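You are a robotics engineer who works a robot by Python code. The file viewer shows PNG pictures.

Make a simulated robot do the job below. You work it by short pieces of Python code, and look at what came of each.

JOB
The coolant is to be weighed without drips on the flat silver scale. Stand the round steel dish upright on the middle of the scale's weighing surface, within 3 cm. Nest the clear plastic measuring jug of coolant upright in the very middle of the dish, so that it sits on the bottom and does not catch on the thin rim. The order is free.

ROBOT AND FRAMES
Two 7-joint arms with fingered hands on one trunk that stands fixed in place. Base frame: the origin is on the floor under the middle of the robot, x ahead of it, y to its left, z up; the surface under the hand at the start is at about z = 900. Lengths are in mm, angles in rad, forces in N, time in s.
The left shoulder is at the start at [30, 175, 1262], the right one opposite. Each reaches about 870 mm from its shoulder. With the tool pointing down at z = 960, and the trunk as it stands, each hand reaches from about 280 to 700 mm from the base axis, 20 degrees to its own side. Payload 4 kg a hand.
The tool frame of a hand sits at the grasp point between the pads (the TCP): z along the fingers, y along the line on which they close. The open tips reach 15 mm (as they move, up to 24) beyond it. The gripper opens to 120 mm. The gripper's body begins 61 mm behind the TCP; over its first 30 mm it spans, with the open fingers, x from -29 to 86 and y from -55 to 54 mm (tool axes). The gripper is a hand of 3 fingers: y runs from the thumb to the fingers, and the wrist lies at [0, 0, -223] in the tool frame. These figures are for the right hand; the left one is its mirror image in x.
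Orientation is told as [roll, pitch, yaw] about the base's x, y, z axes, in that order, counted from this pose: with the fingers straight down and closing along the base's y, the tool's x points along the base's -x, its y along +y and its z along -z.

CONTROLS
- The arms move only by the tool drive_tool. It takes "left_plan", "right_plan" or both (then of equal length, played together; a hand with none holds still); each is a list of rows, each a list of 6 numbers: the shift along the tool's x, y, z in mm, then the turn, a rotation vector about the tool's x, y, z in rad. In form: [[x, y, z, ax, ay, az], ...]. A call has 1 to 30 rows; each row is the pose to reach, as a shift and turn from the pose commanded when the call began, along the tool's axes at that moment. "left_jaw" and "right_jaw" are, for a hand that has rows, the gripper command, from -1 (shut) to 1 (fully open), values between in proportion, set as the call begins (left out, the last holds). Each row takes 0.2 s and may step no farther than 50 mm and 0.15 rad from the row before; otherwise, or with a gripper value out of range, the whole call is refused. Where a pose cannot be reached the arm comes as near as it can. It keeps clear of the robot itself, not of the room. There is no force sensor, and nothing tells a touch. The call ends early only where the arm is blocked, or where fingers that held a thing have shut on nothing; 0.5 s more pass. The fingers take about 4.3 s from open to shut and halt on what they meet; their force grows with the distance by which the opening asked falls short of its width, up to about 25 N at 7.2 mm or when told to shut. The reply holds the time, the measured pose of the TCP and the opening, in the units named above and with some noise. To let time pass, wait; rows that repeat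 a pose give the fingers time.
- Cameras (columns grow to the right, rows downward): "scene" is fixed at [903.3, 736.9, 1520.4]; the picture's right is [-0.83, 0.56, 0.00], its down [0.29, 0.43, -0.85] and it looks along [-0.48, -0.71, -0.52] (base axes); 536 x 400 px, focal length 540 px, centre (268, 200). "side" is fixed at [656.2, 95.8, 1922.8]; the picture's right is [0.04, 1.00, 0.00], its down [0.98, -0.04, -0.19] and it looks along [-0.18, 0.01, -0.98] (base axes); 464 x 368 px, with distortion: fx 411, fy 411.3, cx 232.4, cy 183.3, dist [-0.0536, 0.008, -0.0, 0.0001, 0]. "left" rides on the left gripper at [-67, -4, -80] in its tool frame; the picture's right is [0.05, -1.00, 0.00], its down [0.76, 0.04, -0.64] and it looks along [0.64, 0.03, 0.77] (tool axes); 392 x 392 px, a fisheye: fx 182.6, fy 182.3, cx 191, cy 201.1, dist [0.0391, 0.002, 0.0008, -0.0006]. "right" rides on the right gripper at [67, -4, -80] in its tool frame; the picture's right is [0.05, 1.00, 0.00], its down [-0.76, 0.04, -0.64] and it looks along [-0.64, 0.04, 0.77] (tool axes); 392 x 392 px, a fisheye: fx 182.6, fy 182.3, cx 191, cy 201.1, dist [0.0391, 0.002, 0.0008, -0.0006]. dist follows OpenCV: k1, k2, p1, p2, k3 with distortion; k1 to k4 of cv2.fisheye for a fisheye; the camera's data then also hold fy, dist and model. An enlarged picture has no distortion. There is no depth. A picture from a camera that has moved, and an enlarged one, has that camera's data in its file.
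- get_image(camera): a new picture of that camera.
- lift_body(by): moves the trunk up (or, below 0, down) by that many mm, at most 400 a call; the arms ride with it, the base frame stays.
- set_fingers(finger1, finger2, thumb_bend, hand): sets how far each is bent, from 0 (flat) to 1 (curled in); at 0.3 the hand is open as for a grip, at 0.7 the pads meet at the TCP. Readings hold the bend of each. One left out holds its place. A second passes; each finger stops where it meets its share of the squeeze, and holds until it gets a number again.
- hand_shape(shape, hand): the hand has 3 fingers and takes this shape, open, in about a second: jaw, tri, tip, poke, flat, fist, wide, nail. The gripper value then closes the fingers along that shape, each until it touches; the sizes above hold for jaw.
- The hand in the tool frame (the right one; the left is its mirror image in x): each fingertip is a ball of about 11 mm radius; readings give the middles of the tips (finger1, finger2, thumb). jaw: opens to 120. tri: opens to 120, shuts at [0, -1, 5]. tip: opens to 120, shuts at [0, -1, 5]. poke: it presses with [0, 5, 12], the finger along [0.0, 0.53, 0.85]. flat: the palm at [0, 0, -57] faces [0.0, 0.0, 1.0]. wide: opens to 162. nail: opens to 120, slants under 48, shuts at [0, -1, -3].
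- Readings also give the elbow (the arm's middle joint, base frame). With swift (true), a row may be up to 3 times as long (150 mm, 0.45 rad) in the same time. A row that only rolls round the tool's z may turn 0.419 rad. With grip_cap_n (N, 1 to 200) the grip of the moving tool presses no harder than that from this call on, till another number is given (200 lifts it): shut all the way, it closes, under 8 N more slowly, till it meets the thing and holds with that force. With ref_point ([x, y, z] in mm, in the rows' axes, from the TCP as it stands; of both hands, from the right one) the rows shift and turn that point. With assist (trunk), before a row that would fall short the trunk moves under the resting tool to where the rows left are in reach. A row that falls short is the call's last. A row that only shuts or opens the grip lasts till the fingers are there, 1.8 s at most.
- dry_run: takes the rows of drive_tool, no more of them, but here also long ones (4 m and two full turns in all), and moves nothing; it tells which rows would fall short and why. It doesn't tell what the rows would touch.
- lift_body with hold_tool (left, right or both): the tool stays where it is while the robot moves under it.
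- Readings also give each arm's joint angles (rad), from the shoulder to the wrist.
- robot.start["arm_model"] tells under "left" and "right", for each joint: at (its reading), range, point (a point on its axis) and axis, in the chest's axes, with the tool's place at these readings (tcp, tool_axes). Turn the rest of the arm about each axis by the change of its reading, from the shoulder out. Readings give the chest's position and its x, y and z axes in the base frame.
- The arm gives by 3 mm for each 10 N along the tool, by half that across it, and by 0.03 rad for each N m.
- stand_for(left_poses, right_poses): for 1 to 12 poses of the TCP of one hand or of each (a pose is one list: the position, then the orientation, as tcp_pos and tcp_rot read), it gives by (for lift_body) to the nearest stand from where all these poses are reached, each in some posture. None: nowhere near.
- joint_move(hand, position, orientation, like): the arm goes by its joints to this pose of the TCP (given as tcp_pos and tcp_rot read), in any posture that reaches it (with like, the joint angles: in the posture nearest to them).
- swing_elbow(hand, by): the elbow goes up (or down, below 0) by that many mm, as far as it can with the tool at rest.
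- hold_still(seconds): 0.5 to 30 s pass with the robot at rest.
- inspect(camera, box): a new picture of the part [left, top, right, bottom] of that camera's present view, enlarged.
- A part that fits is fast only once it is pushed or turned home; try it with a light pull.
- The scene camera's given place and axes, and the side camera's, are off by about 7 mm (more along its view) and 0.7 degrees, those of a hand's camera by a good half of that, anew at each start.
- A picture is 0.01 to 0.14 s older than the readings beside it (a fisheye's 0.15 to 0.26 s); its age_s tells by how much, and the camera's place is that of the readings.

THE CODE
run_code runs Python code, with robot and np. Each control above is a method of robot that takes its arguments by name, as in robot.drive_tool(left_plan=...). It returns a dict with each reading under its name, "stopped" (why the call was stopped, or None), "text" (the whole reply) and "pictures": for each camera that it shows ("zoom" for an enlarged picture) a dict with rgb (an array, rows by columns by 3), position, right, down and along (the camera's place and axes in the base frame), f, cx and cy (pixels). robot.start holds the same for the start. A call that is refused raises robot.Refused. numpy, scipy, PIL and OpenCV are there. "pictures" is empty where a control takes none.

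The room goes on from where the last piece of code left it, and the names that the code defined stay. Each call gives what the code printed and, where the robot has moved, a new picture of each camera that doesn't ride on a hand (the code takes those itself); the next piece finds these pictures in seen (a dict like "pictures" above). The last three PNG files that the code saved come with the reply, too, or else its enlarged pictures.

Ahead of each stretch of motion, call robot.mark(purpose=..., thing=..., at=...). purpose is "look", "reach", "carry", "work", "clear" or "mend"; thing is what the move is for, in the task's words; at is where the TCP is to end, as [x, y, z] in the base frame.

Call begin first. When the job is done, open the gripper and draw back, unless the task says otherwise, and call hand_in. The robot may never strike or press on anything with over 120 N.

Request:
begin()

```text
The code runs in /workdir/runs/start0.
t: 0.0
left_tcp_pos: [539.9, 282.9, 1197.6]
left_tcp_rot: [-0.001, -0.001, 0.0]
left_width: 119.7
left_shape: jaw
left_bend: [0.3, 0.3, 0.3]
left_fingertips: [[-15.1, 70.5, 5.3], [14.5, 71.2, 4.8], [-0.1, -72.2, 3.3]]
left_joint angles: [0.012, 0.583, -0.126, 1.342, -0.3, 1.194, 1.564]
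left_elbow: [244.5, 268.3, 1498.4]
right_tcp_pos: [501.5, -83.4, 1185.8]
right_tcp_rot: [-0.001, -0.001, 0.0]
right_width: 119.8
right_shape: jaw
right_bend: [0.3, 0.3, 0.3]
right_fingertips: [[15.0, 70.0, 4.2], [-15.3, 69.5, 4.7], [1.0, -72.5, 3.0]]
right_joint angles: [-0.141, 0.611, 0.204, 1.578, -0.499, 1.131, -1.002]
right_elbow: [247.5, -226.4, 1510.5]
trunk travel left (down, up): [-323.0, 217.0]
chest position: [0.3, 0.1, 1261.2]
chest axes: [[1.0, 0.0004, -0.0004], [-0.0004, 1.0, 0.0], [0.0004, 0.0, 1.0]]
at 0 s; pictures: scene, side
```

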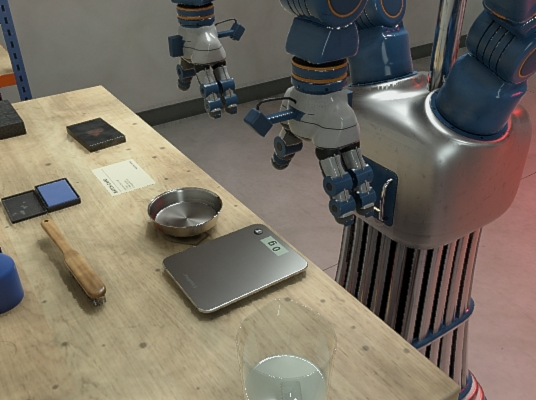

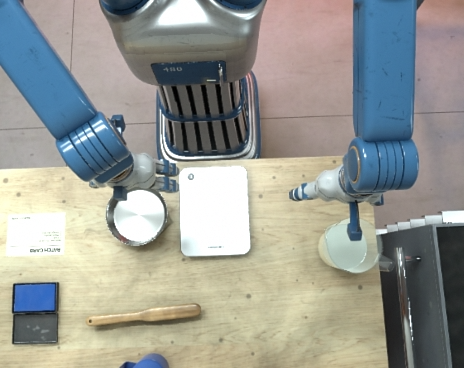

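```python
from PIL import Image
import cv2
print(robot.start.keys())
for k,v in robot.start['pictures'].items():
    print(k,{a:b for a,b in v.items() if a!='rgb'})
print(robot.start['arm_model'])
P={}
def zoom(cam,box,name):
    r=robot.inspect(camera=cam,box=box)
    p=r['pictures']['zoom']; P[name]=p
    Image.fromarray(p['rgb']).save(name+'.png')
    print(name,p['rgb'].shape,{a:b for a,b in p.items() if a!='rgb'})
    return p
zoom('scene',[130,165,250,255],'sc_dish')
zoom('side',[90,170,190,260],'si_dish')
zoom('scene',[210,280,370,400],'sc_jug')
```

```text
dict_keys(['stopped', 'text', 't', 'left_tcp_pos', 'left_tcp_rot', 'left_width', 'left_shape', 'left_bend', 'left_fingertips', 'left_joint angles', 'left_elbow', 'right_tcp_pos', 'right_tcp_rot', 'right_width', 'right_shape', 'right_bend', 'right_fingertips', 'right_joint angles', 'right_elbow', 'trunk travel left (down, up)', 'chest position', 'chest axes', 'pictures', 'arm_model'])
scene {'position': array([ 903.3,  736.9, 1520.4]), 'right': array([-0.8275,  0.5614,  0.    ]), 'down': array([ 0.2937,  0.4328, -0.8523]), 'along': array([-0.4785, -0.7053, -0.5231]), 'f': 540.0, 'cx': 268.0, 'cy': 200.0, 'age_s': 0.088}
right {'position': array([ 435.4,  -86.5, 1265.9]), 'right': array([-5.550e-02,  9.985e-01,  1.000e-04]), 'down': array([0.7646, 0.0424, 0.6431]), 'along': array([ 0.6422,  0.0358, -0.7658]), 'f': 182.6, 'cx': 191.0, 'cy': 201.1, 'fy': 182.3, 'dist': array([ 0.0391,  0.002 ,  0.0008, -0.0006]), 'model': 'fisheye', 'age_s': 0.21}
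left {'position': array([ 608.8,  279.9, 1276.8]), 'right': array([-5.180e-02, -9.987e-01,  2.000e-04]), 'down': array([-0.765 ,  0.0398,  0.6428]), 'along': array([-0.6419,  0.0331, -0.7661]), 'f': 182.6, 'cx': 191.0, 'cy': 201.1, 'fy': 182.3, 'dist': array([ 0.0391,  0.002 ,  0.0008, -0.0006]), 'model': 'fisheye', 'age_s': 0.182}
side {'position': array([ 656.2,   95.8, 1922.8]), 'right': array([0.0356, 0.9994, 0.    ]), 'down': array([ 0.9821, -0.035 , -0.1852]), 'along': array([-0.185 ,  0.0066, -0.9827]), 'f': 411.0, 'cx': 232.4, 'cy': 183.3, 'fy': 411.3, 'dist': array([-0.0536,  0.008 , -0.    ,  0.0001,  0.    ]), 'model': 'radial', 'age_s': 0.094}
{'left': {'at': [0.01134, 0.58224, -0.12497, 1.34216, -0.30072, 1.19468, 1.56416], 'range': [[-2.25147, 2.25147], [-1.46608, 2.05949], [-2.56563, 2.56563], [0.03491, 2.56563], [-2.86234, 2.86234], [-2.00713, 2.00713], [-3.00197, 3.00197]], 'point': [[29.5, 120.1, -150.1], [29.4, 175.0, 0.2], [84.3, 204.1, 78.4], [242.1, 270.0, 240.6], [346.1, 281.4, 236.6], [540.5, 282.8, 160.1], [540.6, 282.9, 90.1]], 'axis': [[-0.0004, 0.3429, 0.9394], [-0.0112, 0.9393, -0.3429], [-0.5495, -0.2923, -0.7827], [-0.1153, 0.9544, -0.2754], [-0.9305, -0.0067, 0.3662], [-0.0071, 1.0, 0.0003], [-0.0012, -0.0003, 1.0]], 'slides': [False, False, False, False, False, False, False], 'tcp': [540.8, 282.9, -62.5], 'tool_axes': [[-1.0, -0.0004, -0.0012], [-0.0004, 1.0, 0.0003], [0.0012, 0.0003, -1.0]]}, 'right': {'at': [-0.14067, 0.61069, 0.20385, 1.57725, -0.49969, 1.1315, -1.00182], 'range': [[-2.25147, 2.25147], [-1.46608, 2.05949], [-2.56563, 2.56563], [0.03491, 2.56563], [-2.86234, 2.86234], [-2.00713, 2.00713], [-3.00197, 3.00197]], 'point': [[29.5, -120.2, -150.1], [29.4, -175.0, 0.2], [86.1, -195.6, 79.8], [245.9, -225.9, 250.5], [341.4, -185.2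, 237.3], [500.7, -83.3, 148.5], [500.8, -83.3, 78.5]], 'axis': [[0.0004, 0.3429, -0.9394], [-0.1403, 0.9301, 0.3395], [0.5674, -0.2055, 0.7974], [-0.3017, 0.8491, 0.4335], [0.7626, 0.4878, -0.4249], [-0.5391, 0.8423, -0.0003], [0.0006, 0.0, -1.0]], 'slides': [False, False, False, False, False, False, False], 'tcp': [500.8, -83.3, -74.0], 'tool_axes': [[-1.0, -0.0003, -0.0006], [-0.0003, 1.0, 0.0], [0.0006, 0.0, -1.0]]}}
sc_dish (400, 536, 3) {'position': array([ 903.3,  736.9, 1520.4]), 'right': array([-0.8275,  0.5614,  0.    ]), 'down': array([ 0.2937,  0.4328, -0.8523]), 'along': array([-0.4785, -0.7053, -0.5231]), 'f': 2400.2, 'cx': 614.7, 'cy': 155.6, 'age_s': 0.088}
si_dish (374, 464, 3) {'position': array([ 656.2,   95.8, 1922.8]), 'right': array([0.0356, 0.9994, 0.    ]), 'down': array([ 0.9821, -0.035 , -0.1852]), 'along': array([-0.185 ,  0.0066, -0.9827]), 'f': 1693.9, 'cx': 615.1, 'cy': 55.1, 'age_s': 0.094}
sc_jug (400, 536, 3) {'position': array([ 903.3,  736.9, 1520.4]), 'right': array([-0.8275,  0.5614,  0.    ]), 'down': array([ 0.2937,  0.4328, -0.8523]), 'along': array([-0.4785, -0.7053, -0.5231]), 'f': 1800.2, 'cx': 194.7, 'cy': -266.7, 'age_s': 0.088}
at 0 s; pictures: sc_dish.png, si_dish.png, sc_jug.png
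```

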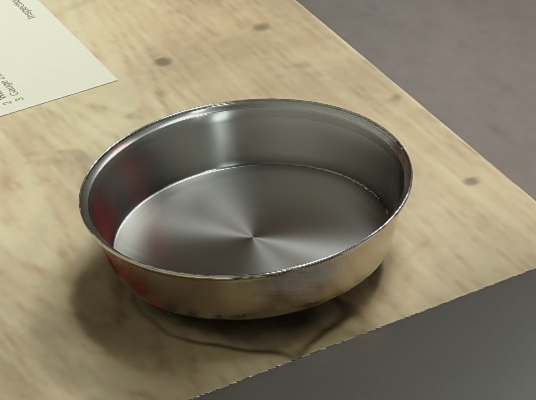

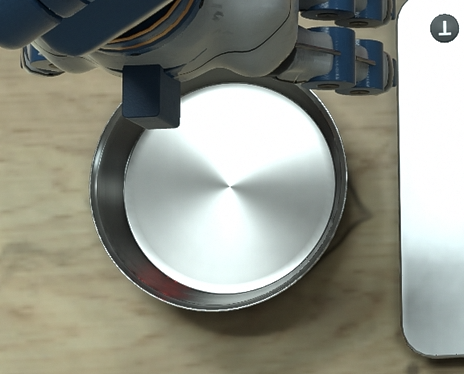

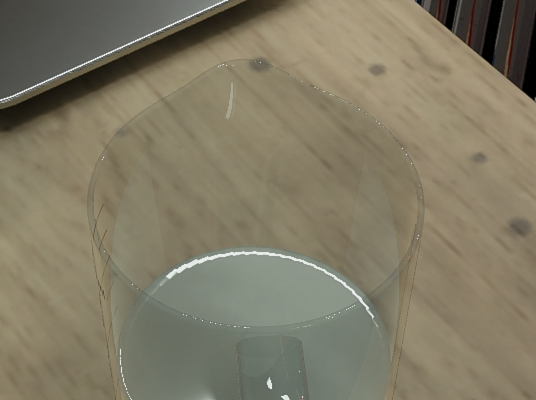

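```python
zoom('side',[305,205,405,285],'si_jug')
zoom('side',[150,155,280,265],'si_scale')
zoom('scene',[155,210,315,325],'sc_scale')
```

```text
si_jug (374, 464, 3) {'position': array([ 656.2,   95.8, 1922.8]), 'right': array([0.0356, 0.9994, 0.    ]), 'down': array([ 0.9821, -0.035 , -0.1852]), 'along': array([-0.185 ,  0.0066, -0.9827]), 'f': 1869.7, 'cx': -331.0, 'cy': -96.6, 'age_s': 0.094}
si_scale (374, 464, 3) {'position': array([ 656.2,   95.8, 1922.8]), 'right': array([0.0356, 0.9994, 0.    ]), 'down': array([ 0.9821, -0.035 , -0.1852]), 'along': array([-0.185 ,  0.0066, -0.9827]), 'f': 1392.6, 'cx': 291.4, 'cy': 95.9, 'age_s': 0.094}
sc_scale (400, 536, 3) {'position': array([ 903.3,  736.9, 1520.4]), 'right': array([-0.8275,  0.5614,  0.    ]), 'down': array([ 0.2937,  0.4328, -0.8523]), 'along': array([-0.4785, -0.7053, -0.5231]), 'f': 1809.2, 'cx': 378.6, 'cy': -26.1, 'age_s': 0.088}
at 0 s; pictures: si_jug.png, si_scale.png, sc_scale.png
```

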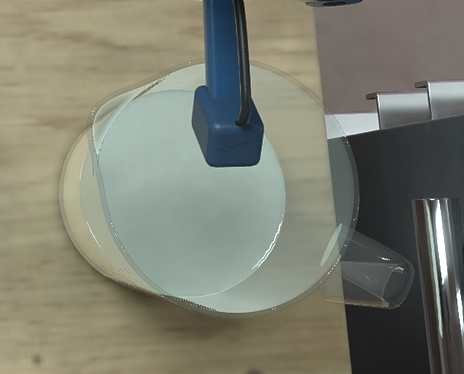

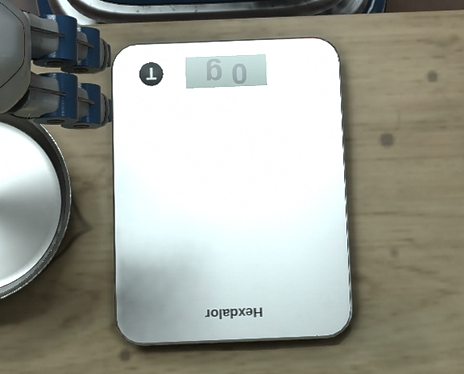

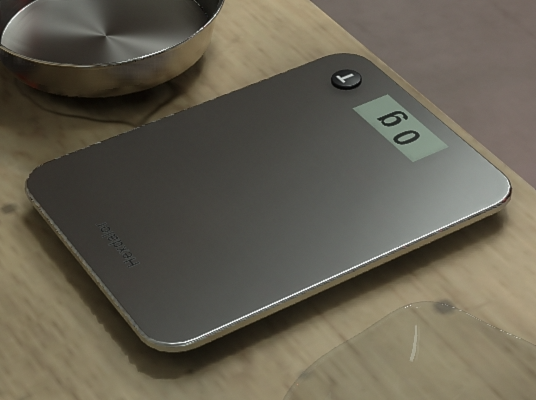

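```python
def shot(cam,name,s=2):
    r=robot.get_image(camera=cam)
    p=r['pictures'][cam]; P[name]=p
    im=Image.fromarray(p['rgb']); im.resize((im.width*s,im.height*s),Image.LANCZOS).save(name+'.png')
    return p
shot('left','l0');shot('right','r0');shot('side','si0')
```

```text
at 0 s; pictures: l0.png, r0.png, si0.png
```

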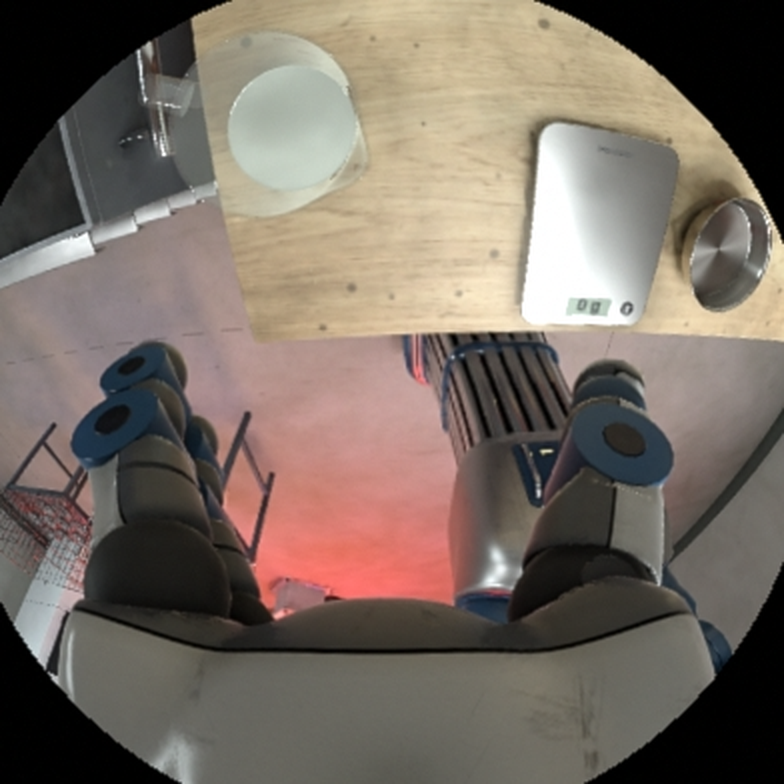

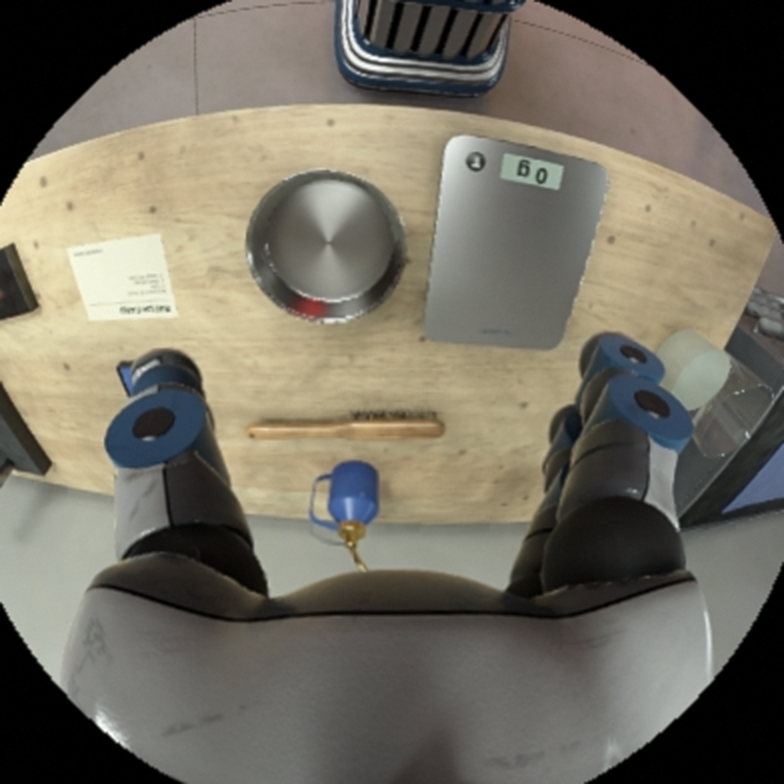

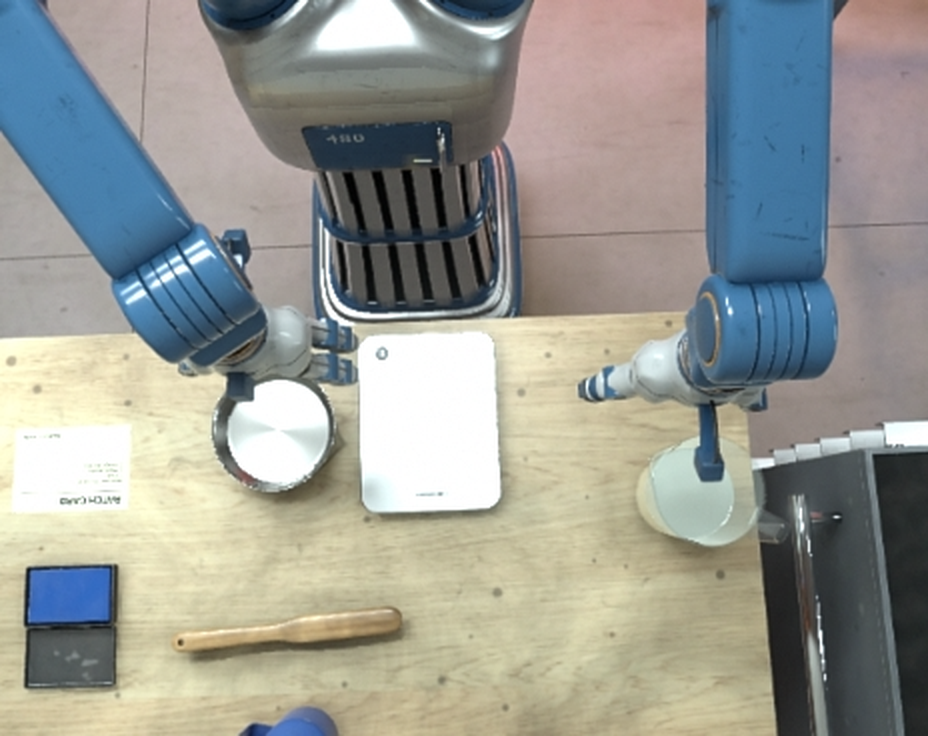

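```python
zoom('right',[320,155,392,235],'r_jug')
zoom('left',[60,5,195,120],'l_jug')
zoom('right',[115,75,215,170],'r_dish')
for n in ['r_jug','l_jug','r_dish']:
    im=Image.fromarray(P[n]['rgb']); im.resize((im.width*2,im.height*2),Image.LANCZOS).save(n+'.png')
```

```text
r_jug (392, 392, 3) {'position': array([ 435.4,  -86.5, 1265.9]), 'right': array([-5.550e-02,  9.985e-01,  1.000e-04]), 'down': array([0.7646, 0.0424, 0.6431]), 'along': array([ 0.6422,  0.0358, -0.7658]), 'f': 399.5, 'cx': -332.2, 'cy': 218.7, 'age_s': 0.21}
l_jug (392, 392, 3) {'position': array([ 608.8,  279.9, 1276.8]), 'right': array([-5.180e-02, -9.987e-01,  2.000e-04]), 'down': array([-0.765 ,  0.0398,  0.6428]), 'along': array([-0.6419,  0.0331, -0.7661]), 'f': 180.0, 'cx': 385.7, 'cy': 385.7, 'age_s': 0.182}
r_dish (392, 392, 3) {'position': array([ 435.4,  -86.5, 1265.9]), 'right': array([-5.550e-02,  9.985e-01,  1.000e-04]), 'down': array([0.7646, 0.0424, 0.6431]), 'along': array([ 0.6422,  0.0358, -0.7658]), 'f': 570.1, 'cx': 299.3, 'cy': 490.4, 'age_s': 0.21}
at 0 s; pictures: r_jug.png, l_jug.png, r_dish.png
```

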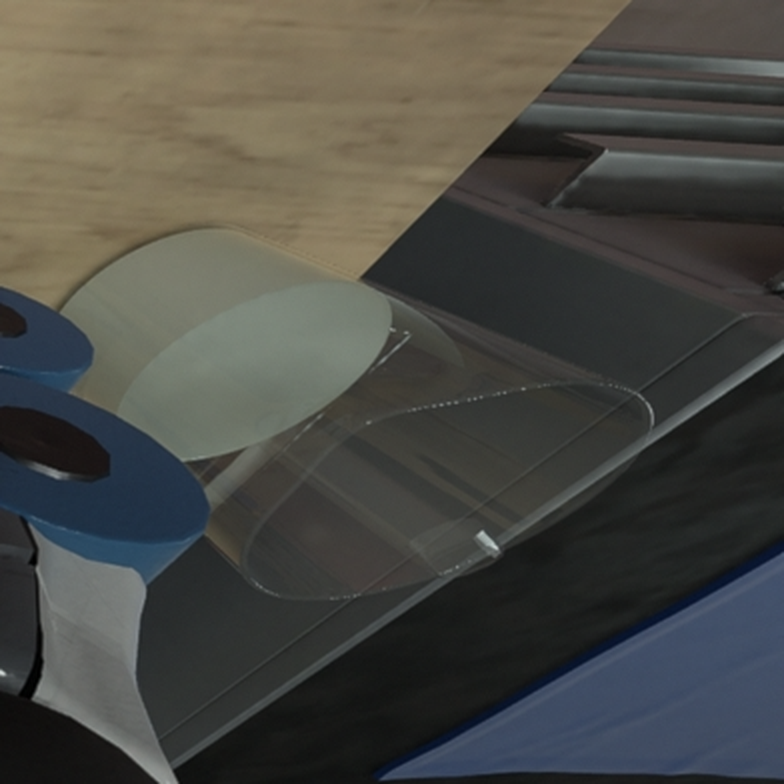

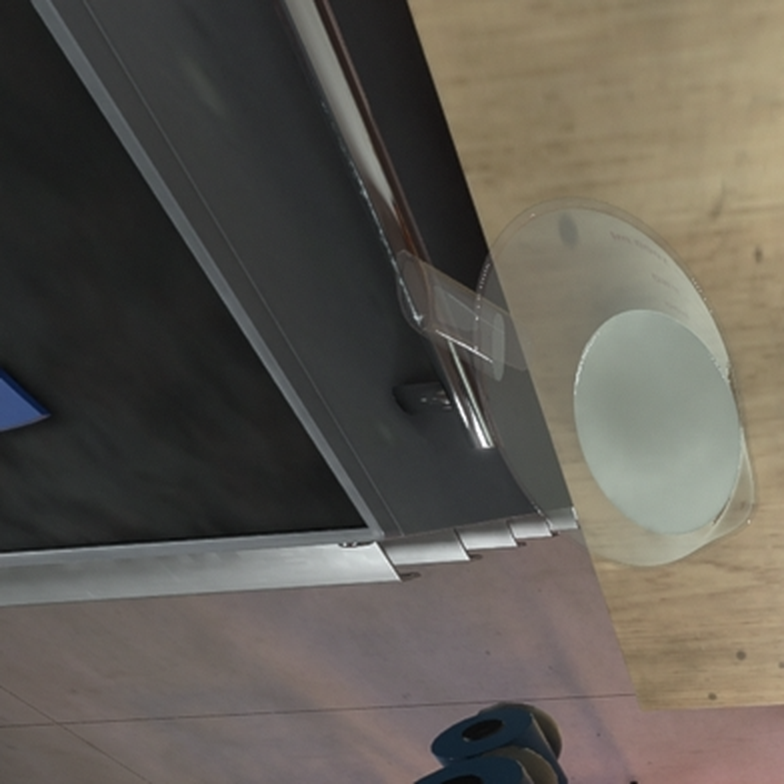

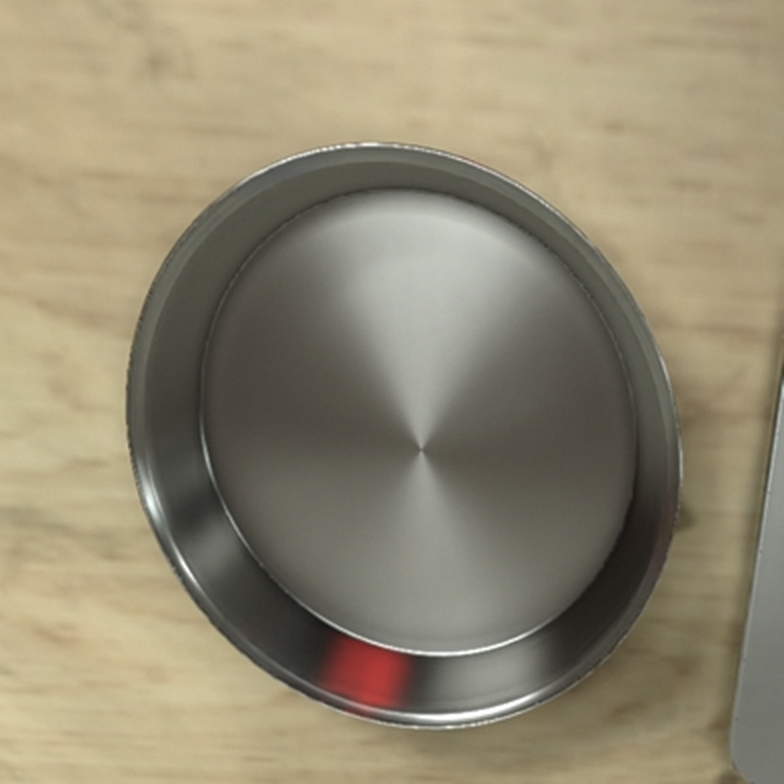

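```python
zoom('right',[205,60,310,182],'r_scale')
zoom('left',[250,52,345,170],'l_scale')
zoom('left',[330,90,392,165],'l_dish')
for n in ['r_scale','l_scale','l_dish']:
    im=Image.fromarray(P[n]['rgb']); im.resize((im.width*2,im.height*2),Image.LANCZOS).save(n+'.png')
```

```text
r_scale (392, 392, 3) {'position': array([ 435.4,  -86.5, 1265.9]), 'right': array([-5.550e-02,  9.985e-01,  1.000e-04]), 'down': array([0.7646, 0.0424, 0.6431]), 'along': array([ 0.6422,  0.0358, -0.7658]), 'f': 384.3, 'cx': -1.1, 'cy': 432.2, 'age_s': 0.21}
l_scale (392, 392, 3) {'position': array([ 608.8,  279.9, 1276.8]), 'right': array([-5.180e-02, -9.987e-01,  2.000e-04]), 'down': array([-0.765 ,  0.0398,  0.6428]), 'along': array([-0.6419,  0.0331, -0.7661]), 'f': 314.0, 'cx': -88.0, 'cy': 447.5, 'age_s': 0.182}
l_dish (392, 392, 3) {'position': array([ 608.8,  279.9, 1276.8]), 'right': array([-5.180e-02, -9.987e-01,  2.000e-04]), 'down': array([-0.765 ,  0.0398,  0.6428]), 'along': array([-0.6419,  0.0331, -0.7661]), 'f': 206.2, 'cx': -50.4, 'cy': 442.0, 'age_s': 0.182}
at 0 s; pictures: r_scale.png, l_scale.png, l_dish.png
```

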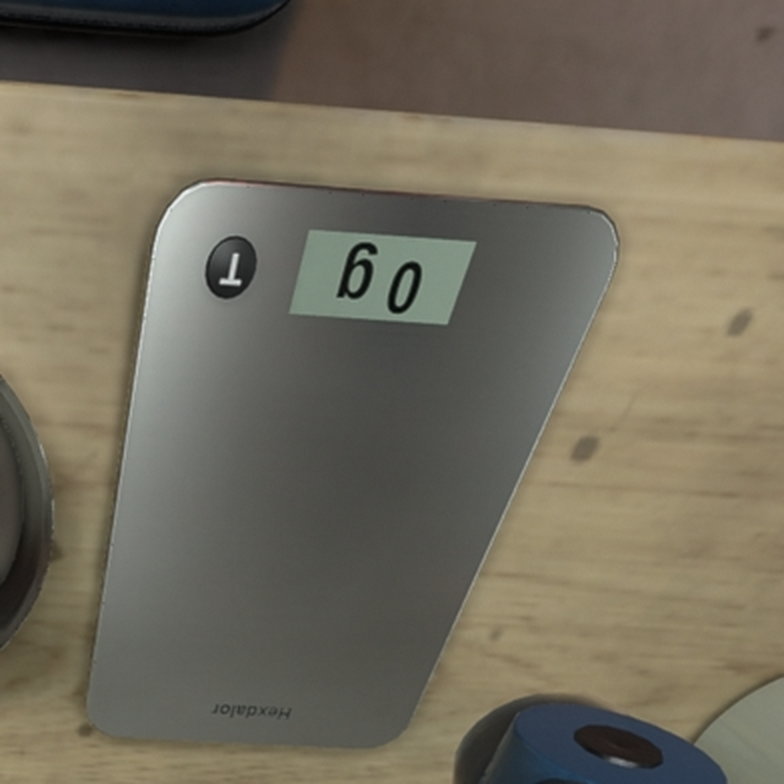

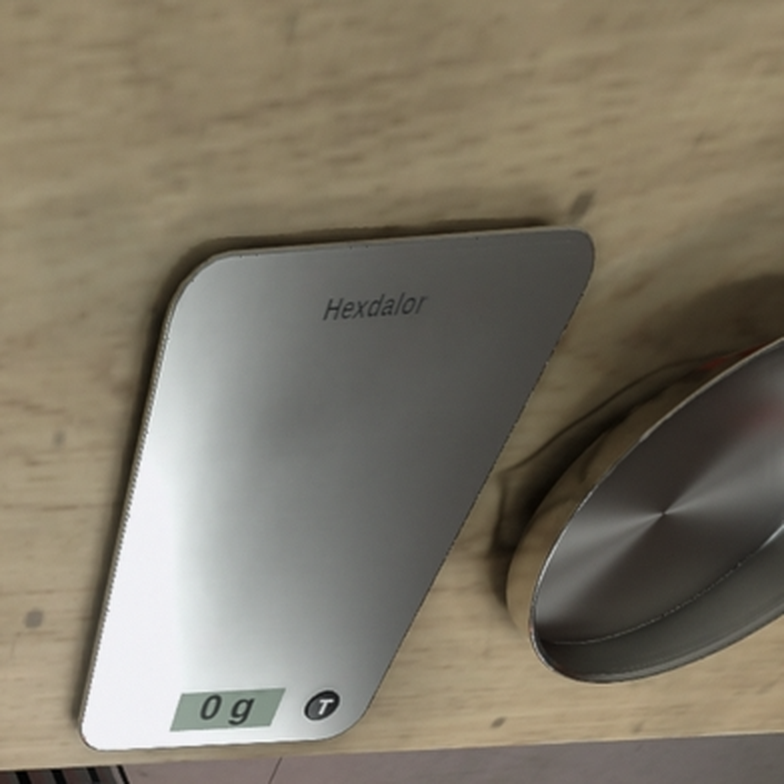

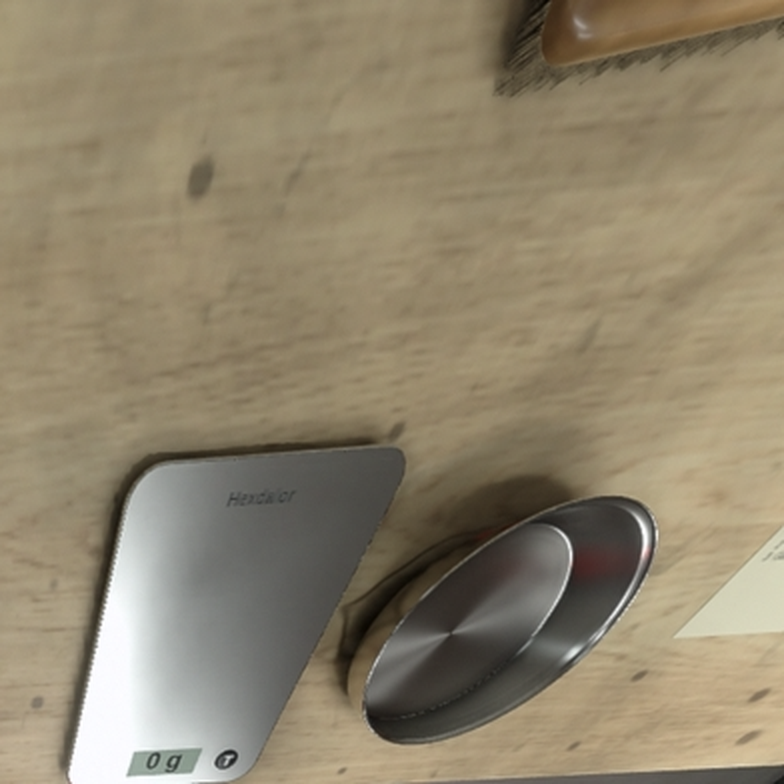

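```python
from scipy.optimize import least_squares
from scipy.spatial.transform import Rotation as Rot
np.set_printoptions(precision=1,suppress=True)
def ray(p,u,v):
    if p.get('model')=='fisheye':
        K=np.array([[p['f'],0,p['cx']],[0,p['fy'],p['cy']],[0,0,1.]])
        x,y=cv2.fisheye.undistortPoints(np.array([[[u,v]]],float),K,np.array(p['dist'],float))[0,0]
    elif p.get('model')=='radial':
        K=np.array([[p['f'],0,p['cx']],[0,p['fy'],p['cy']],[0,0,1.]])
        x,y=cv2.undistortPoints(np.array([[[u,v]]],float),K,np.array(p['dist'],float))[0,0]
    else:
        x=(u-p['cx'])/p['f']; y=(v-p['cy'])/p['f']
    d=x*p['right']+y*p['down']+p['along']
    return p['position'],d/np.linalg.norm(d)
def tri(obs):
    A=np.zeros((3,3));b=np.zeros(3);rs=[]
    for n,u,v in obs:
        o,d=ray(P[n] if isinstance(n,str) else n,u,v);M=np.eye(3)-np.outer(d,d);A+=M;b+=M@o;rs.append((o,M))
    X=np.linalg.solve(A,b)
    return X,np.array([np.linalg.norm(M@(X-o)) for o,M in rs])
def onz(n,u,v,z):
    o,d=ray(P[n] if isinstance(n,str) else n,u,v);return o+d*(z-o[2])/d[2]
pts={
'dishc':[('sc_dish',252,237),('si_dish',230,187),('r_dish',421.5/2,450/2),('l_scale',332,257)],
'dTL':[('sc_scale',388,94),('si_scale',186,57),('r_scale',309/2,229/2),('l_scale',270/2,726/2)],
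'dTR':[('sc_scale',448,147),('si_scale',266,54),('r_scale',477/2,241/2),('l_scale',169/2,732/2)],
'dBR':[('sc_scale',413,162),('si_scale',267,86),('r_scale',448/2,325/2),('l_scale',182/2,694/2)],
'dBL':[('sc_scale',352,108),('si_scale',186,88),('r_scale',289/2,314/2),('l_scale',286/2,687/2)],
'knot1':[('sc_scale',443,307),('si_scale',387,140),('r_scale',585/2,449/2),('l_scale',17,309)],
'knot2':[('sc_scale',8,209),('si_scale',125,355),('r_scale',85/2,730/2),('l_scale',290,103.5)],
}
for k,o in pts.items(): print(k,*tri(o), '| hands only',*tri(o[2:]))
zoom('scene',[0,70,200,220],'sc_a'); zoom('scene',[300,260,480,400],'sc_b'); zoom('side',[250,130,400,260],'si_b')
```

```text
dishc [ 531.3 -129.9  912.6] [12.1  6.7  3.2  5.5] | hands only [ 531.9 -132.   917.9] [0.2 0.2]
dTL [428.9  25.3 916.9] [12.6  5.8  4.2  7.1] | hands only [431.4  20.9 923.1] [0.8 0.8]
dTR [428.6  85.  916.1] [11.9  5.7  3.8  7.4] | hands only [431.1  80.2 923.2] [1.1 1.1]
dBR [452.8  85.1 916.6] [12.3  5.8  4.   7.5] | hands only [454.9  80.1 923.9] [1.1 1.1]
dBL [453.   25.2 916.9] [12.   5.1  4.1  6.6] | hands only [455.3  21.2 922.9] [0.8 0.8]
knot1 [493.7 172.2 896.4] [11.1  5.2  3.8  7.5] | hands only [495.3 166.4 903.7] [0.9 0.9]
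knot2 [643.4 -24.9 898.1] [11.   6.3  3.2  5.9] | hands only [642.7 -28.1 903.4] [0.1 0.1]
sc_a (400, 536, 3) {'position': array([ 903.3,  736.9, 1520.4]), 'right': array([-0.8,  0.6,  0. ]), 'down': array([ 0.3,  0.4, -0.9]), 'along': array([-0.5, -0.7, -0.5]), 'f': 1440.1, 'cx': 714.7, 'cy': 346.7, 'age_s': 0.088}
sc_b (400, 536, 3) {'position': array([ 903.3,  736.9, 1520.4]), 'right': array([-0.8,  0.6,  0. ]), 'down': array([ 0.3,  0.4, -0.9]), 'along': array([-0.5, -0.7, -0.5]), 'f': 1543.0, 'cx': -80.6, 'cy': -171.4, 'age_s': 0.088}
si_b (374, 464, 3) {'position': array([ 656.2,   95.8, 1922.8]), 'right': array([0., 1., 0.]), 'down': array([ 1. , -0. , -0.2]), 'along': array([-0.2,  0. , -1. ]), 'f': 1170.4, 'cx': -34.4, 'cy': 153.0, 'age_s': 0.094}
at 0 s; pictures: sc_a.png, sc_b.png, si_b.png
```

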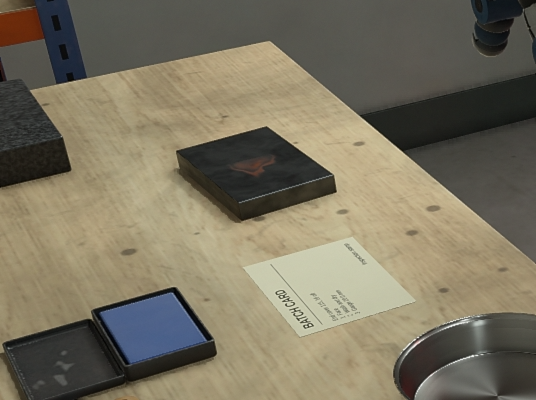

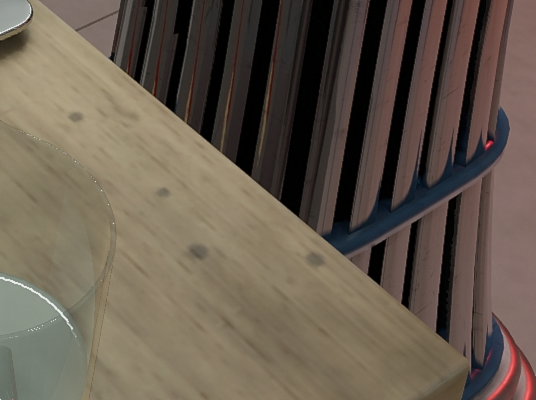

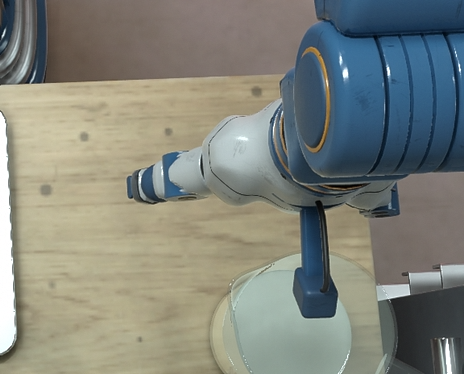

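```python
def zoom2(cam,box,name,s=2):
    r=robot.inspect(camera=cam,box=box)
    p=r['pictures']['zoom']; P[name]=p
    im=Image.fromarray(p['rgb']); im.resize((im.width*s,im.height*s),Image.LANCZOS).save(name+'.png')
    print(name,p['rgb'].shape,p['f'],p['cx'],p['cy'])
    return p
zoom2('scene',[140,183,230,252],'sc_dish2'); zoom2('side',[103,185,185,253],'si_dish2'); zoom2('left',[332,100,372,160],'l_dish2')
```

```text
sc_dish2 (400, 536, 3) 3130.7 749.2 98.6
si_dish2 (374, 464, 3) 2242.7 716.8 -9.2
l_dish2 (392, 392, 3) 571.8 -548.5 538.9
at 0 s; pictures: sc_dish2.png, si_dish2.png, l_dish2.png
```

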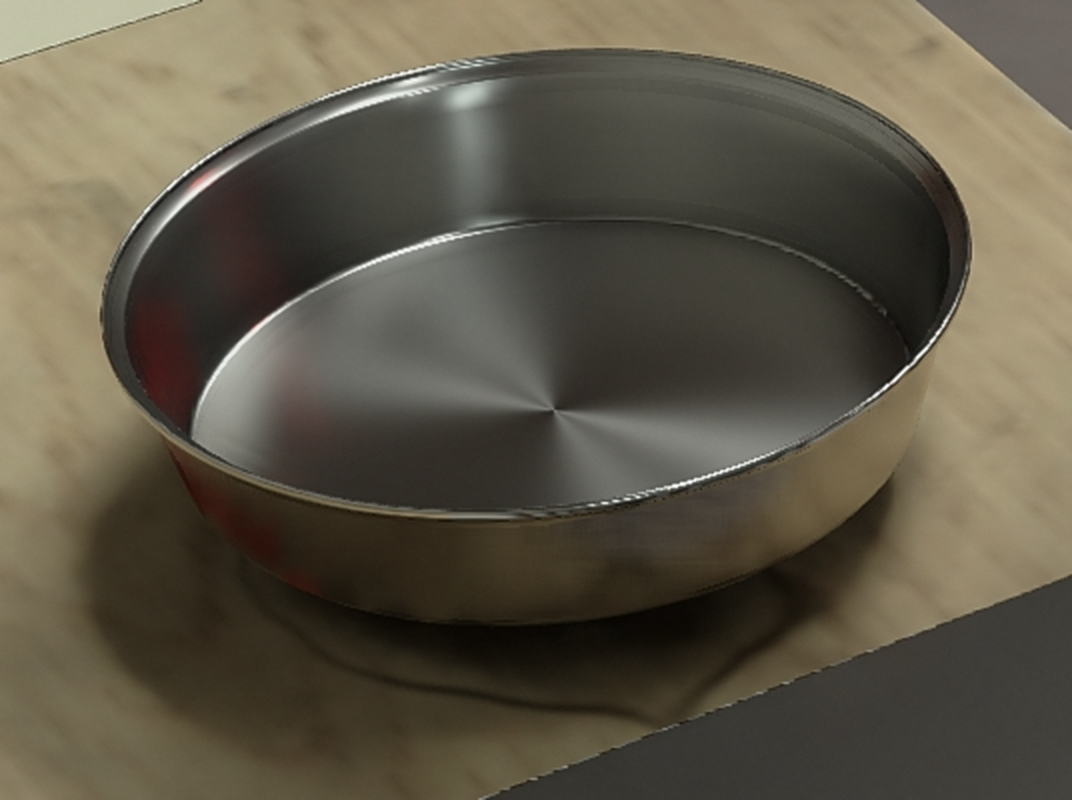

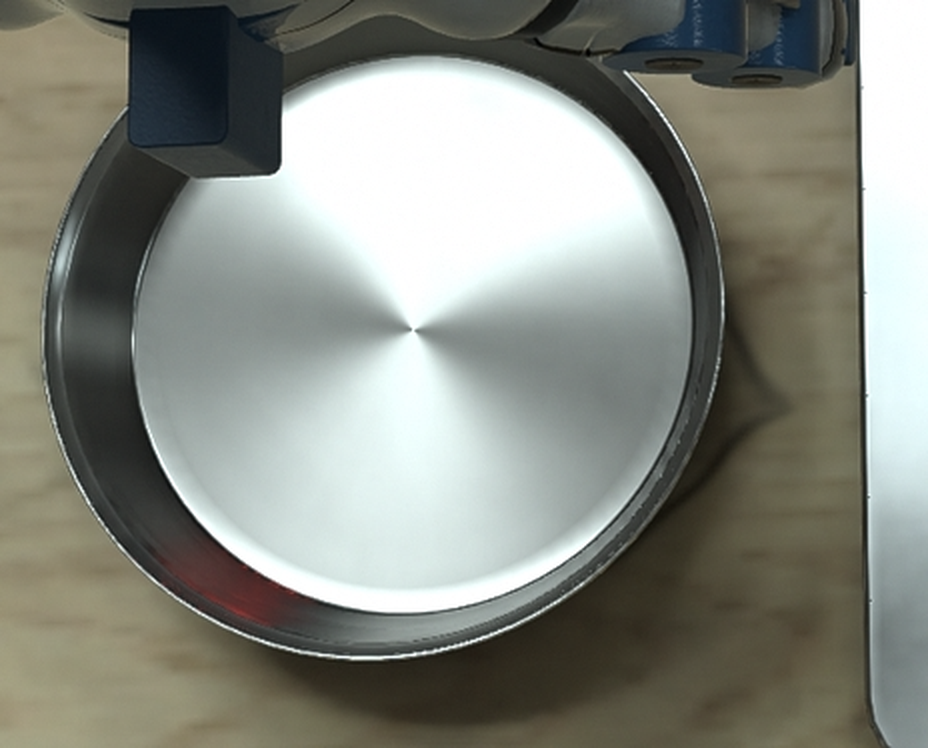

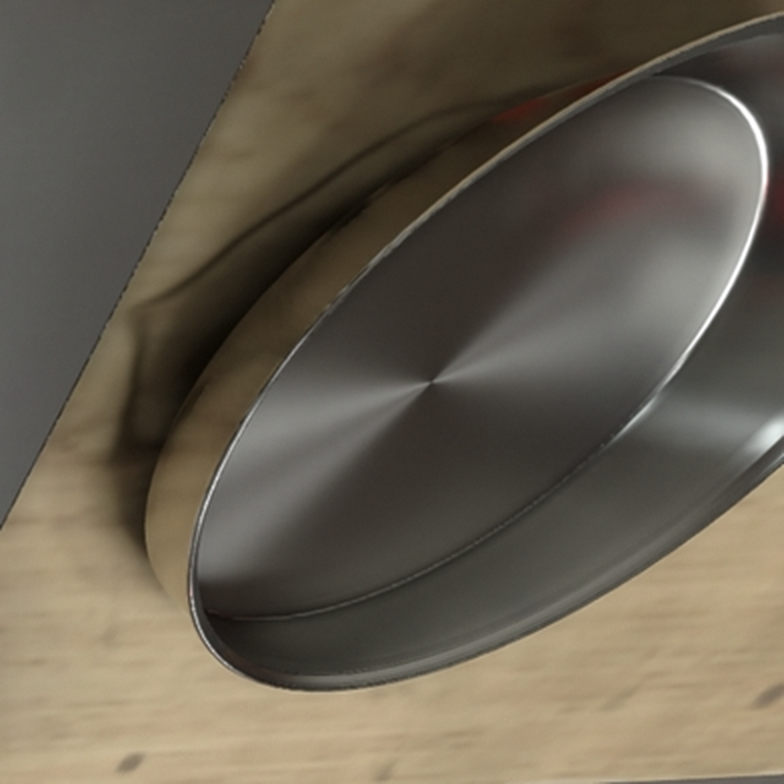

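```python
pts.update({
'knot3':[('sc_b',75,117),('si_b',84,134),('r_scale',370,161),('l0',459/2-.25,293/2-.25)],
'knot4':[('sc_b',163,192),('si_b',169,132),('l0',391/2-.25,296/2-.25)],
'knot5':[('sc_b',198,251),('l_jug',741/2,655/2)],
'knot6':[('sc_b',315,259),('si_b',257,91),('l_jug',712/2,696/2)],
'card1':[('sc_a',352,237),('r0',33,123.5)],
'card2':[('sc_a',416,301),('r0',81,117),('si0',65.5,213),('l_dish',675/2,637/2)],
'card3':[('sc_a',299,337),('r0',89,158.5),('si0',64.5,255.5)],
'card4':[('sc_a',243,265),('r0',44,160),('si0',6,256.5)],
})
def camof(n):
    return {'sc':'scene','si':'side'}.get(n[:2]) or {'l':'left','r':'right'}[n[0]]
CAMS=['scene','side','left','right']
corr={c:np.zeros(6) for c in CAMS}
def cor(n,c=None):
    p=P[n]; c=corr[camof(n)] if c is None else c
    R=np.array([p['right'],p['down'],p['along']]).T
    q=dict(p); q['position']=p['position']+R@c[:3]
    R2=R@Rot.from_rotvec(c[3:]).as_matrix()
    q['right'],q['down'],q['along']=R2.T
    return q
def proj(p,X):
    X=np.atleast_2d(X)-p['position']; C=np.stack([X@p['right'],X@p['down'],X@p['along']],1)
    if p.get('model') in('fisheye','radial'):
        K=np.array([[p['f'],0,p['cx']],[0,p['fy'],p['cy']],[0,0,1.]])
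        if p['model']=='fisheye': return cv2.fisheye.projectPoints(C[None],np.zeros(3),np.zeros(3),K,np.array(p['dist'],float))[0][0]
        return cv2.projectPoints(C,np.zeros(3),np.zeros(3),K,np.array(p['dist'],float))[0][:,0]
    return C[:,:2]/C[:,2:]*p['f']+[p['cx'],p['cy']]
def BA(zprior=5):
    global corr,PX
    keys=list(pts); X0=np.array([tri(pts[k])[0] for k in keys])
    def res(x):
        cs={c:x[6*i:6*i+6] for i,c in enumerate(CAMS)}; zt=x[24]; X=x[25:].reshape(-1,3); r=[]
        for c in CAMS:
            s=1 if c in('scene','side') else .55
            r+=list(cs[c][:3]/(np.array([4,4,7])*s))+list(cs[c][3:]/(0.008*s))
        r.append((zt-900)/zprior)
        for k,Xk in zip(keys,X):
            if k[:4] in('knot','card'): r.append((Xk[2]-zt)/0.2)
            for n,u,v in pts[k]:
                o,d=ray(cor(n,cs[camof(n)]),u,v); e=Xk-o; r+=list((e-d*(e@d))/0.6)
        return np.array(r)
    s=least_squares(res,np.r_[np.zeros(24),900,X0.ravel()],x_scale='jac')
    corr={c:s.x[6*i:6*i+6] for i,c in enumerate(CAMS)}
    PX=dict(zip(keys,s.x[25:].reshape(-1,3)))
    print('cost',s.cost,'ztable',s.x[24])
    for c in CAMS: print(c,corr[c][:3],np.degrees(corr[c][3:]))
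    for k in keys: print(k,PX[k],tri([(cor(n),u,v) for n,u,v in pts[k]])[1])
BA()
```

```text
cost 31.078054707253017 ztable 897.392055233514
scene [-3.3 -4.6  6.9] [-0.1 -0.6  0.1]
side [ 1.2 -2.   1.7] [ 0.1 -0.2  0.3]
left [-1.7 -1.1  0.8] [ 0.2 -0.3 -0.2]
right [-0.4  0.2 -1.9] [ 0.1  0.  -0.2]
dishc [ 532.5 -134.2  909.2] [0.2 0.3 0.4 0.3]
dTL [430.   22.6 916. ] [0.3 0.7 0.5 0.3]
dTR [429.9  82.4 916.1] [0.4 0.4 0.2 0.6]
dBR [454.1  82.5 916.5] [0.7 0.5 0.2 0.8]
dBL [454.1  22.5 916. ] [0.2 0.6 0.4 0.3]
knot1 [495.1 169.7 897.4] [0.3 0.3 0.3 0.4]
knot2 [644.9 -27.5 897.3] [0.4 0.5 0.5 0.4]
knot3 [447.8 206.4 897.3] [0.7 1.6 0.2 1.3]
knot4 [447.3 282.3 897.4] [0.6 0.5 0.6]
knot5 [459.3 324.5 897.4] [0.1 0.1]
knot6 [412.6 363.6 897.4] [0.3 0.5 0.5]
card1 [ 517.4 -473.1  897.4] [0.1 0.1]
card2 [ 518.2 -324.2  897.4] [0.4 1.1 1.  0.3]
card3 [ 623.4 -324.8  897.4] [0.4 0.6 0.8]
card4 [ 621.7 -474.5  897.5] [0.1 0.4 0.4]
at 0 s; pictures: none, as the robot has not moved
```

```python
def circ(c,r,n=360):
    t=np.linspace(0,2*np.pi,n); return np.stack([c[0]+r*np.cos(t),c[1]+r*np.sin(t),np.full(n,c[2])],1)
def fitcirc(obs,x0,fixz=None):
    def res(x):
        r=[]
        z=x[2] if fixz is None else fixz
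        for n,s,l in obs:
            p=cor(n)
            C=circ([x[0],x[1],z],x[3],1440); uv=proj(p,C)
            for u,v in l:
                q=np.array([(u+.5)/s-.5,(v+.5)/s-.5]); i=min(np.argmin(np.linalg.norm(uv-q,axis=1)),1438)
                t=uv[i+1]-uv[i]; t/=np.linalg.norm(t); e=q-uv[i]
                r.append((t[0]*e[1]-t[1]*e[0])*((C[i]-p['position'])@p['along'])/p['f'])
        return np.array(r)
    s=least_squares(res,x0,diff_step=1e-4); print('fit',s.x,'res',s.fun); return s.x
def overlay(n,curves,s=2,name=None):
    p=cor(n); im=cv2.resize(np.ascontiguousarray(P[n]['rgb']),None,fx=s,fy=s,interpolation=cv2.INTER_CUBIC)
    cols=[(255,0,0),(0,255,0),(0,128,255),(255,255,0),(255,0,255)]
    for i,C in enumerate(curves):
        for u,v in (proj(p,C)+.5)*s-.5:
            if abs(u)<5000 and abs(v)<5000: cv2.circle(im,(int(round(u)),int(round(v))),1,cols[i%5],-1)
    Image.fromarray(im).save((name or 'ov_'+n)+'.png')
rim=fitcirc([('r_dish',2,[(370,142),(127,420),(450,728),(682,470)]),('sc_dish2',2,[(100,315),(600,48),(971,250),(500,521)]),('si_dish2',2,[(42,340),(370,660),(725,320)]),('l_dish2',2,[(188,590),(320,692)])],[532,-134,940,75])
flo=fitcirc([('r_dish',2,[(400,187),(202,410),(440,654),(637,450)]),('sc_dish2',2,[(192,425),(590,218),(330,278),(860,292)]),('si_dish2',2,[(134,340),(410,613),(692,325),(425,55)])],[532,-134,910,62])
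jrim=fitcirc([('sc_jug',1,[(87,205),(425,205),(255,329),(140,295),(370,298),(390,128)]),('si_jug',1,[(359,190),(240,313),(160,294),(300,85),(325,276)]),('r_jug',2,[(654,420),(243,560),(315,600),(590,379)]),('l_jug',2,[(565,200),(476,310),(645,567),(520,485)])],[630,370,1060,62])
jliq=fitcirc([('sc_jug',1,[(250,247),(119,360),(391,365)]),('si_jug',1,[(286,195),(79,190),(185,297)]),('r_jug',2,[(335,281),(392,320),(190,460),(215,320)]),('l_jug',2,[(640,310),(574,400),(742,450),(680,534)])],[630,370,960,55])
overlay('r_jug',[circ(jrim,jrim[3],90),circ(jliq,jliq[3],90),circ([jliq[0],jliq[1],897.4],53,90)])
overlay('si_jug',[circ(jrim,jrim[3],90),circ(jliq,jliq[3],90),circ([jliq[0],jliq[1],897.4],53,90)])
overlay('sc_dish2',[circ(rim,rim[3],90),circ(flo,flo[3],90),circ([flo[0],flo[1],897.4],55,90),circ([flo[0],flo[1],906],66,90)])
for u,v in [(112,80),(117,310),(340,80),(352,300),(160,42),(300,38),(160,344),(310,339)]: print(onz(cor('si_scale'),u,v,916))
```

```text
fit [ 532.6 -134.3  938.3   75.2] res [-0.3 -0.1  0.2 -0.1  0.   0.9 -0.   1.   0.2 -0.8 -0.1  0.1 -0.2]
fit [ 532.3 -134.3  909.6   63.3] res [ 0.1 -0.3  0.2  0.2  0.1  0.   0.1 -0.3  0.1 -0.1 -0.3  0.3]
fit [ 629.8  354.3 1042.4   59.7] res [ 0.8  0.4  0.3  1.1  0.3  0.7  0.4 -0.9  1.4 -1.6 -0.4  1.2 -0.5  0.3
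 -0.  -0.8 -0.5 -1.2  0.1]
fit [629.9 354.7 959.7  52.1] res [-0.9 -0.5 -0.   0.   0.7  1.  -0.   0.2 -0.6 -1.3 -0.4  0.1  1.   0.1]
[445.2 -31.8 916. ]
[613. -31. 916.]
[452.2 136.1 916. ]
[612.8 137.1 916. ]
[418.    4.3 916. ]
[419.3 108.  916. ]
[638.2  -0.8 916. ]
[639.1 106.  916. ]
at 0 s; pictures: ov_r_jug.png, ov_si_jug.png, ov_sc_dish2.png
```

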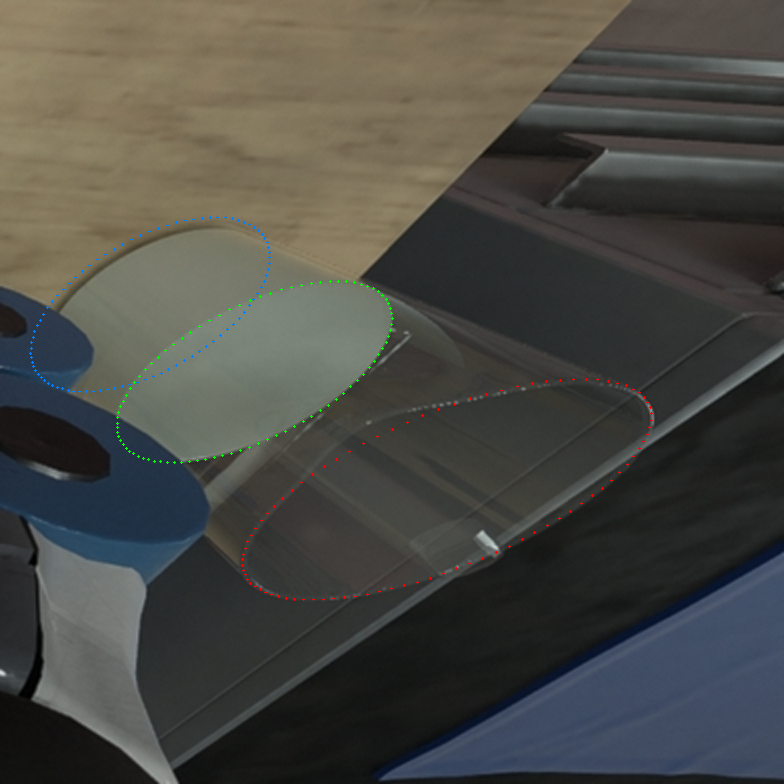

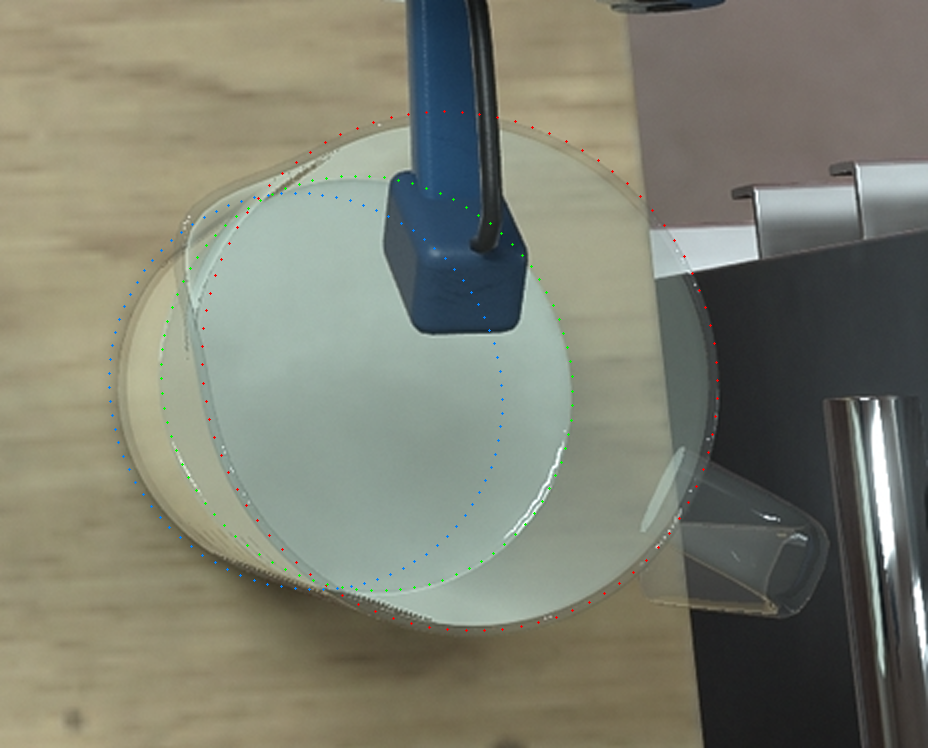

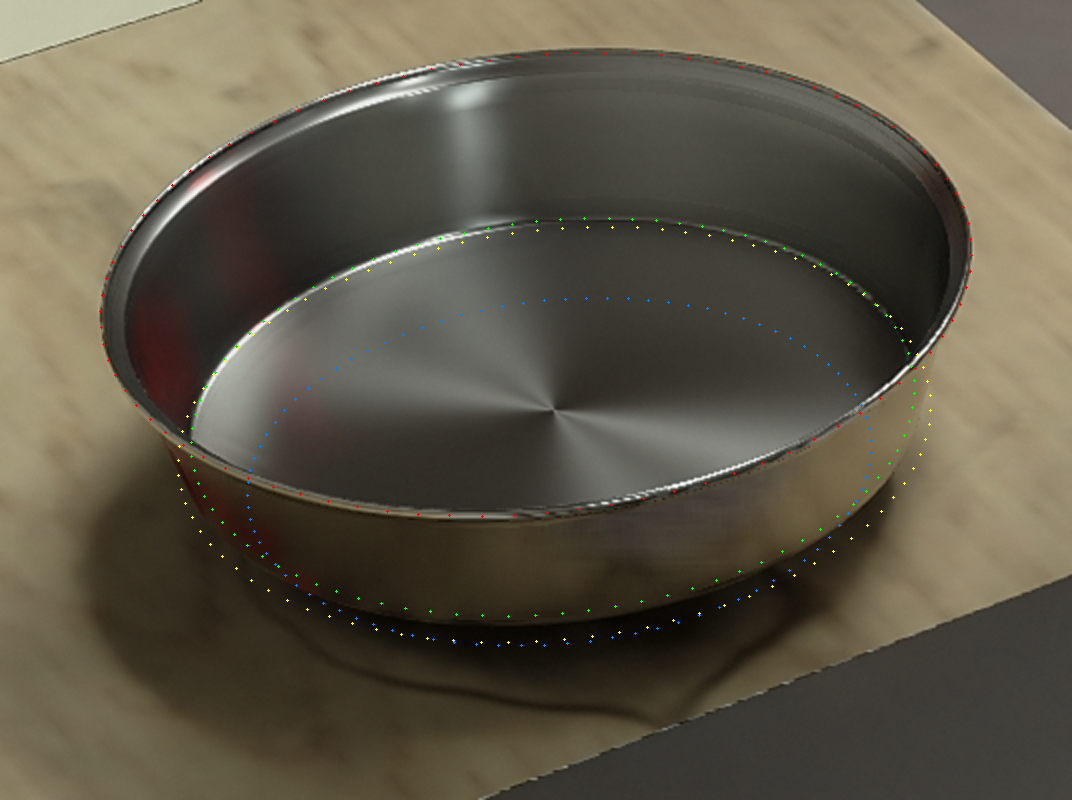

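```python
zoom2('scene',[165,30,265,125],'sc_rh'); zoom2('scene',[240,80,400,230],'sc_lh')
print('spout',tri([(cor('sc_jug'),243,59),(cor('si_jug'),93,110),(cor('l_jug'),752/2,520/2),(cor('r_jug'),368/2,422/2)]))
print('handle tip',tri([(cor('si_jug'),410,287),(cor('l_jug'),400/2,290/2)]))
r=robot.get_image(camera='right'); print(r['text'], r.keys())
R0=np.diag([-1.,1,-1])
def Rof(rpy): return Rot.from_euler('xyz',rpy).as_matrix()@R0
print(robot.stand_for(left_poses=[[630,354.5,1020,0,0,0.7],[630,354.5,1100,0,0,0.7],[538,53,1110,0,0,0.2],[538,53,1050,0,0,0.2]],right_poses=[[532.5,-134,925,0,0,0.95],[538,53,943,0,0,0.95],[538,53,1000,0,0,0.95]])['text'])
```

```text
sc_rh (400, 536, 3) 2273.9 491.2 715.8
sc_lh (400, 536, 3) 1440.1 129.3 320.0
spout (array([ 592.3,  293.9, 1042.7]), array([0.9, 1.1, 2.3, 0.4]))
handle tip (array([ 680.2,  442.9, 1017.7]), array([1.1, 1.1]))
taken dict_keys(['stopped', 'text', 'taken', 'pictures'])
by: None
at 0 s; pictures: scene, side, sc_rh.png, sc_lh.png
```

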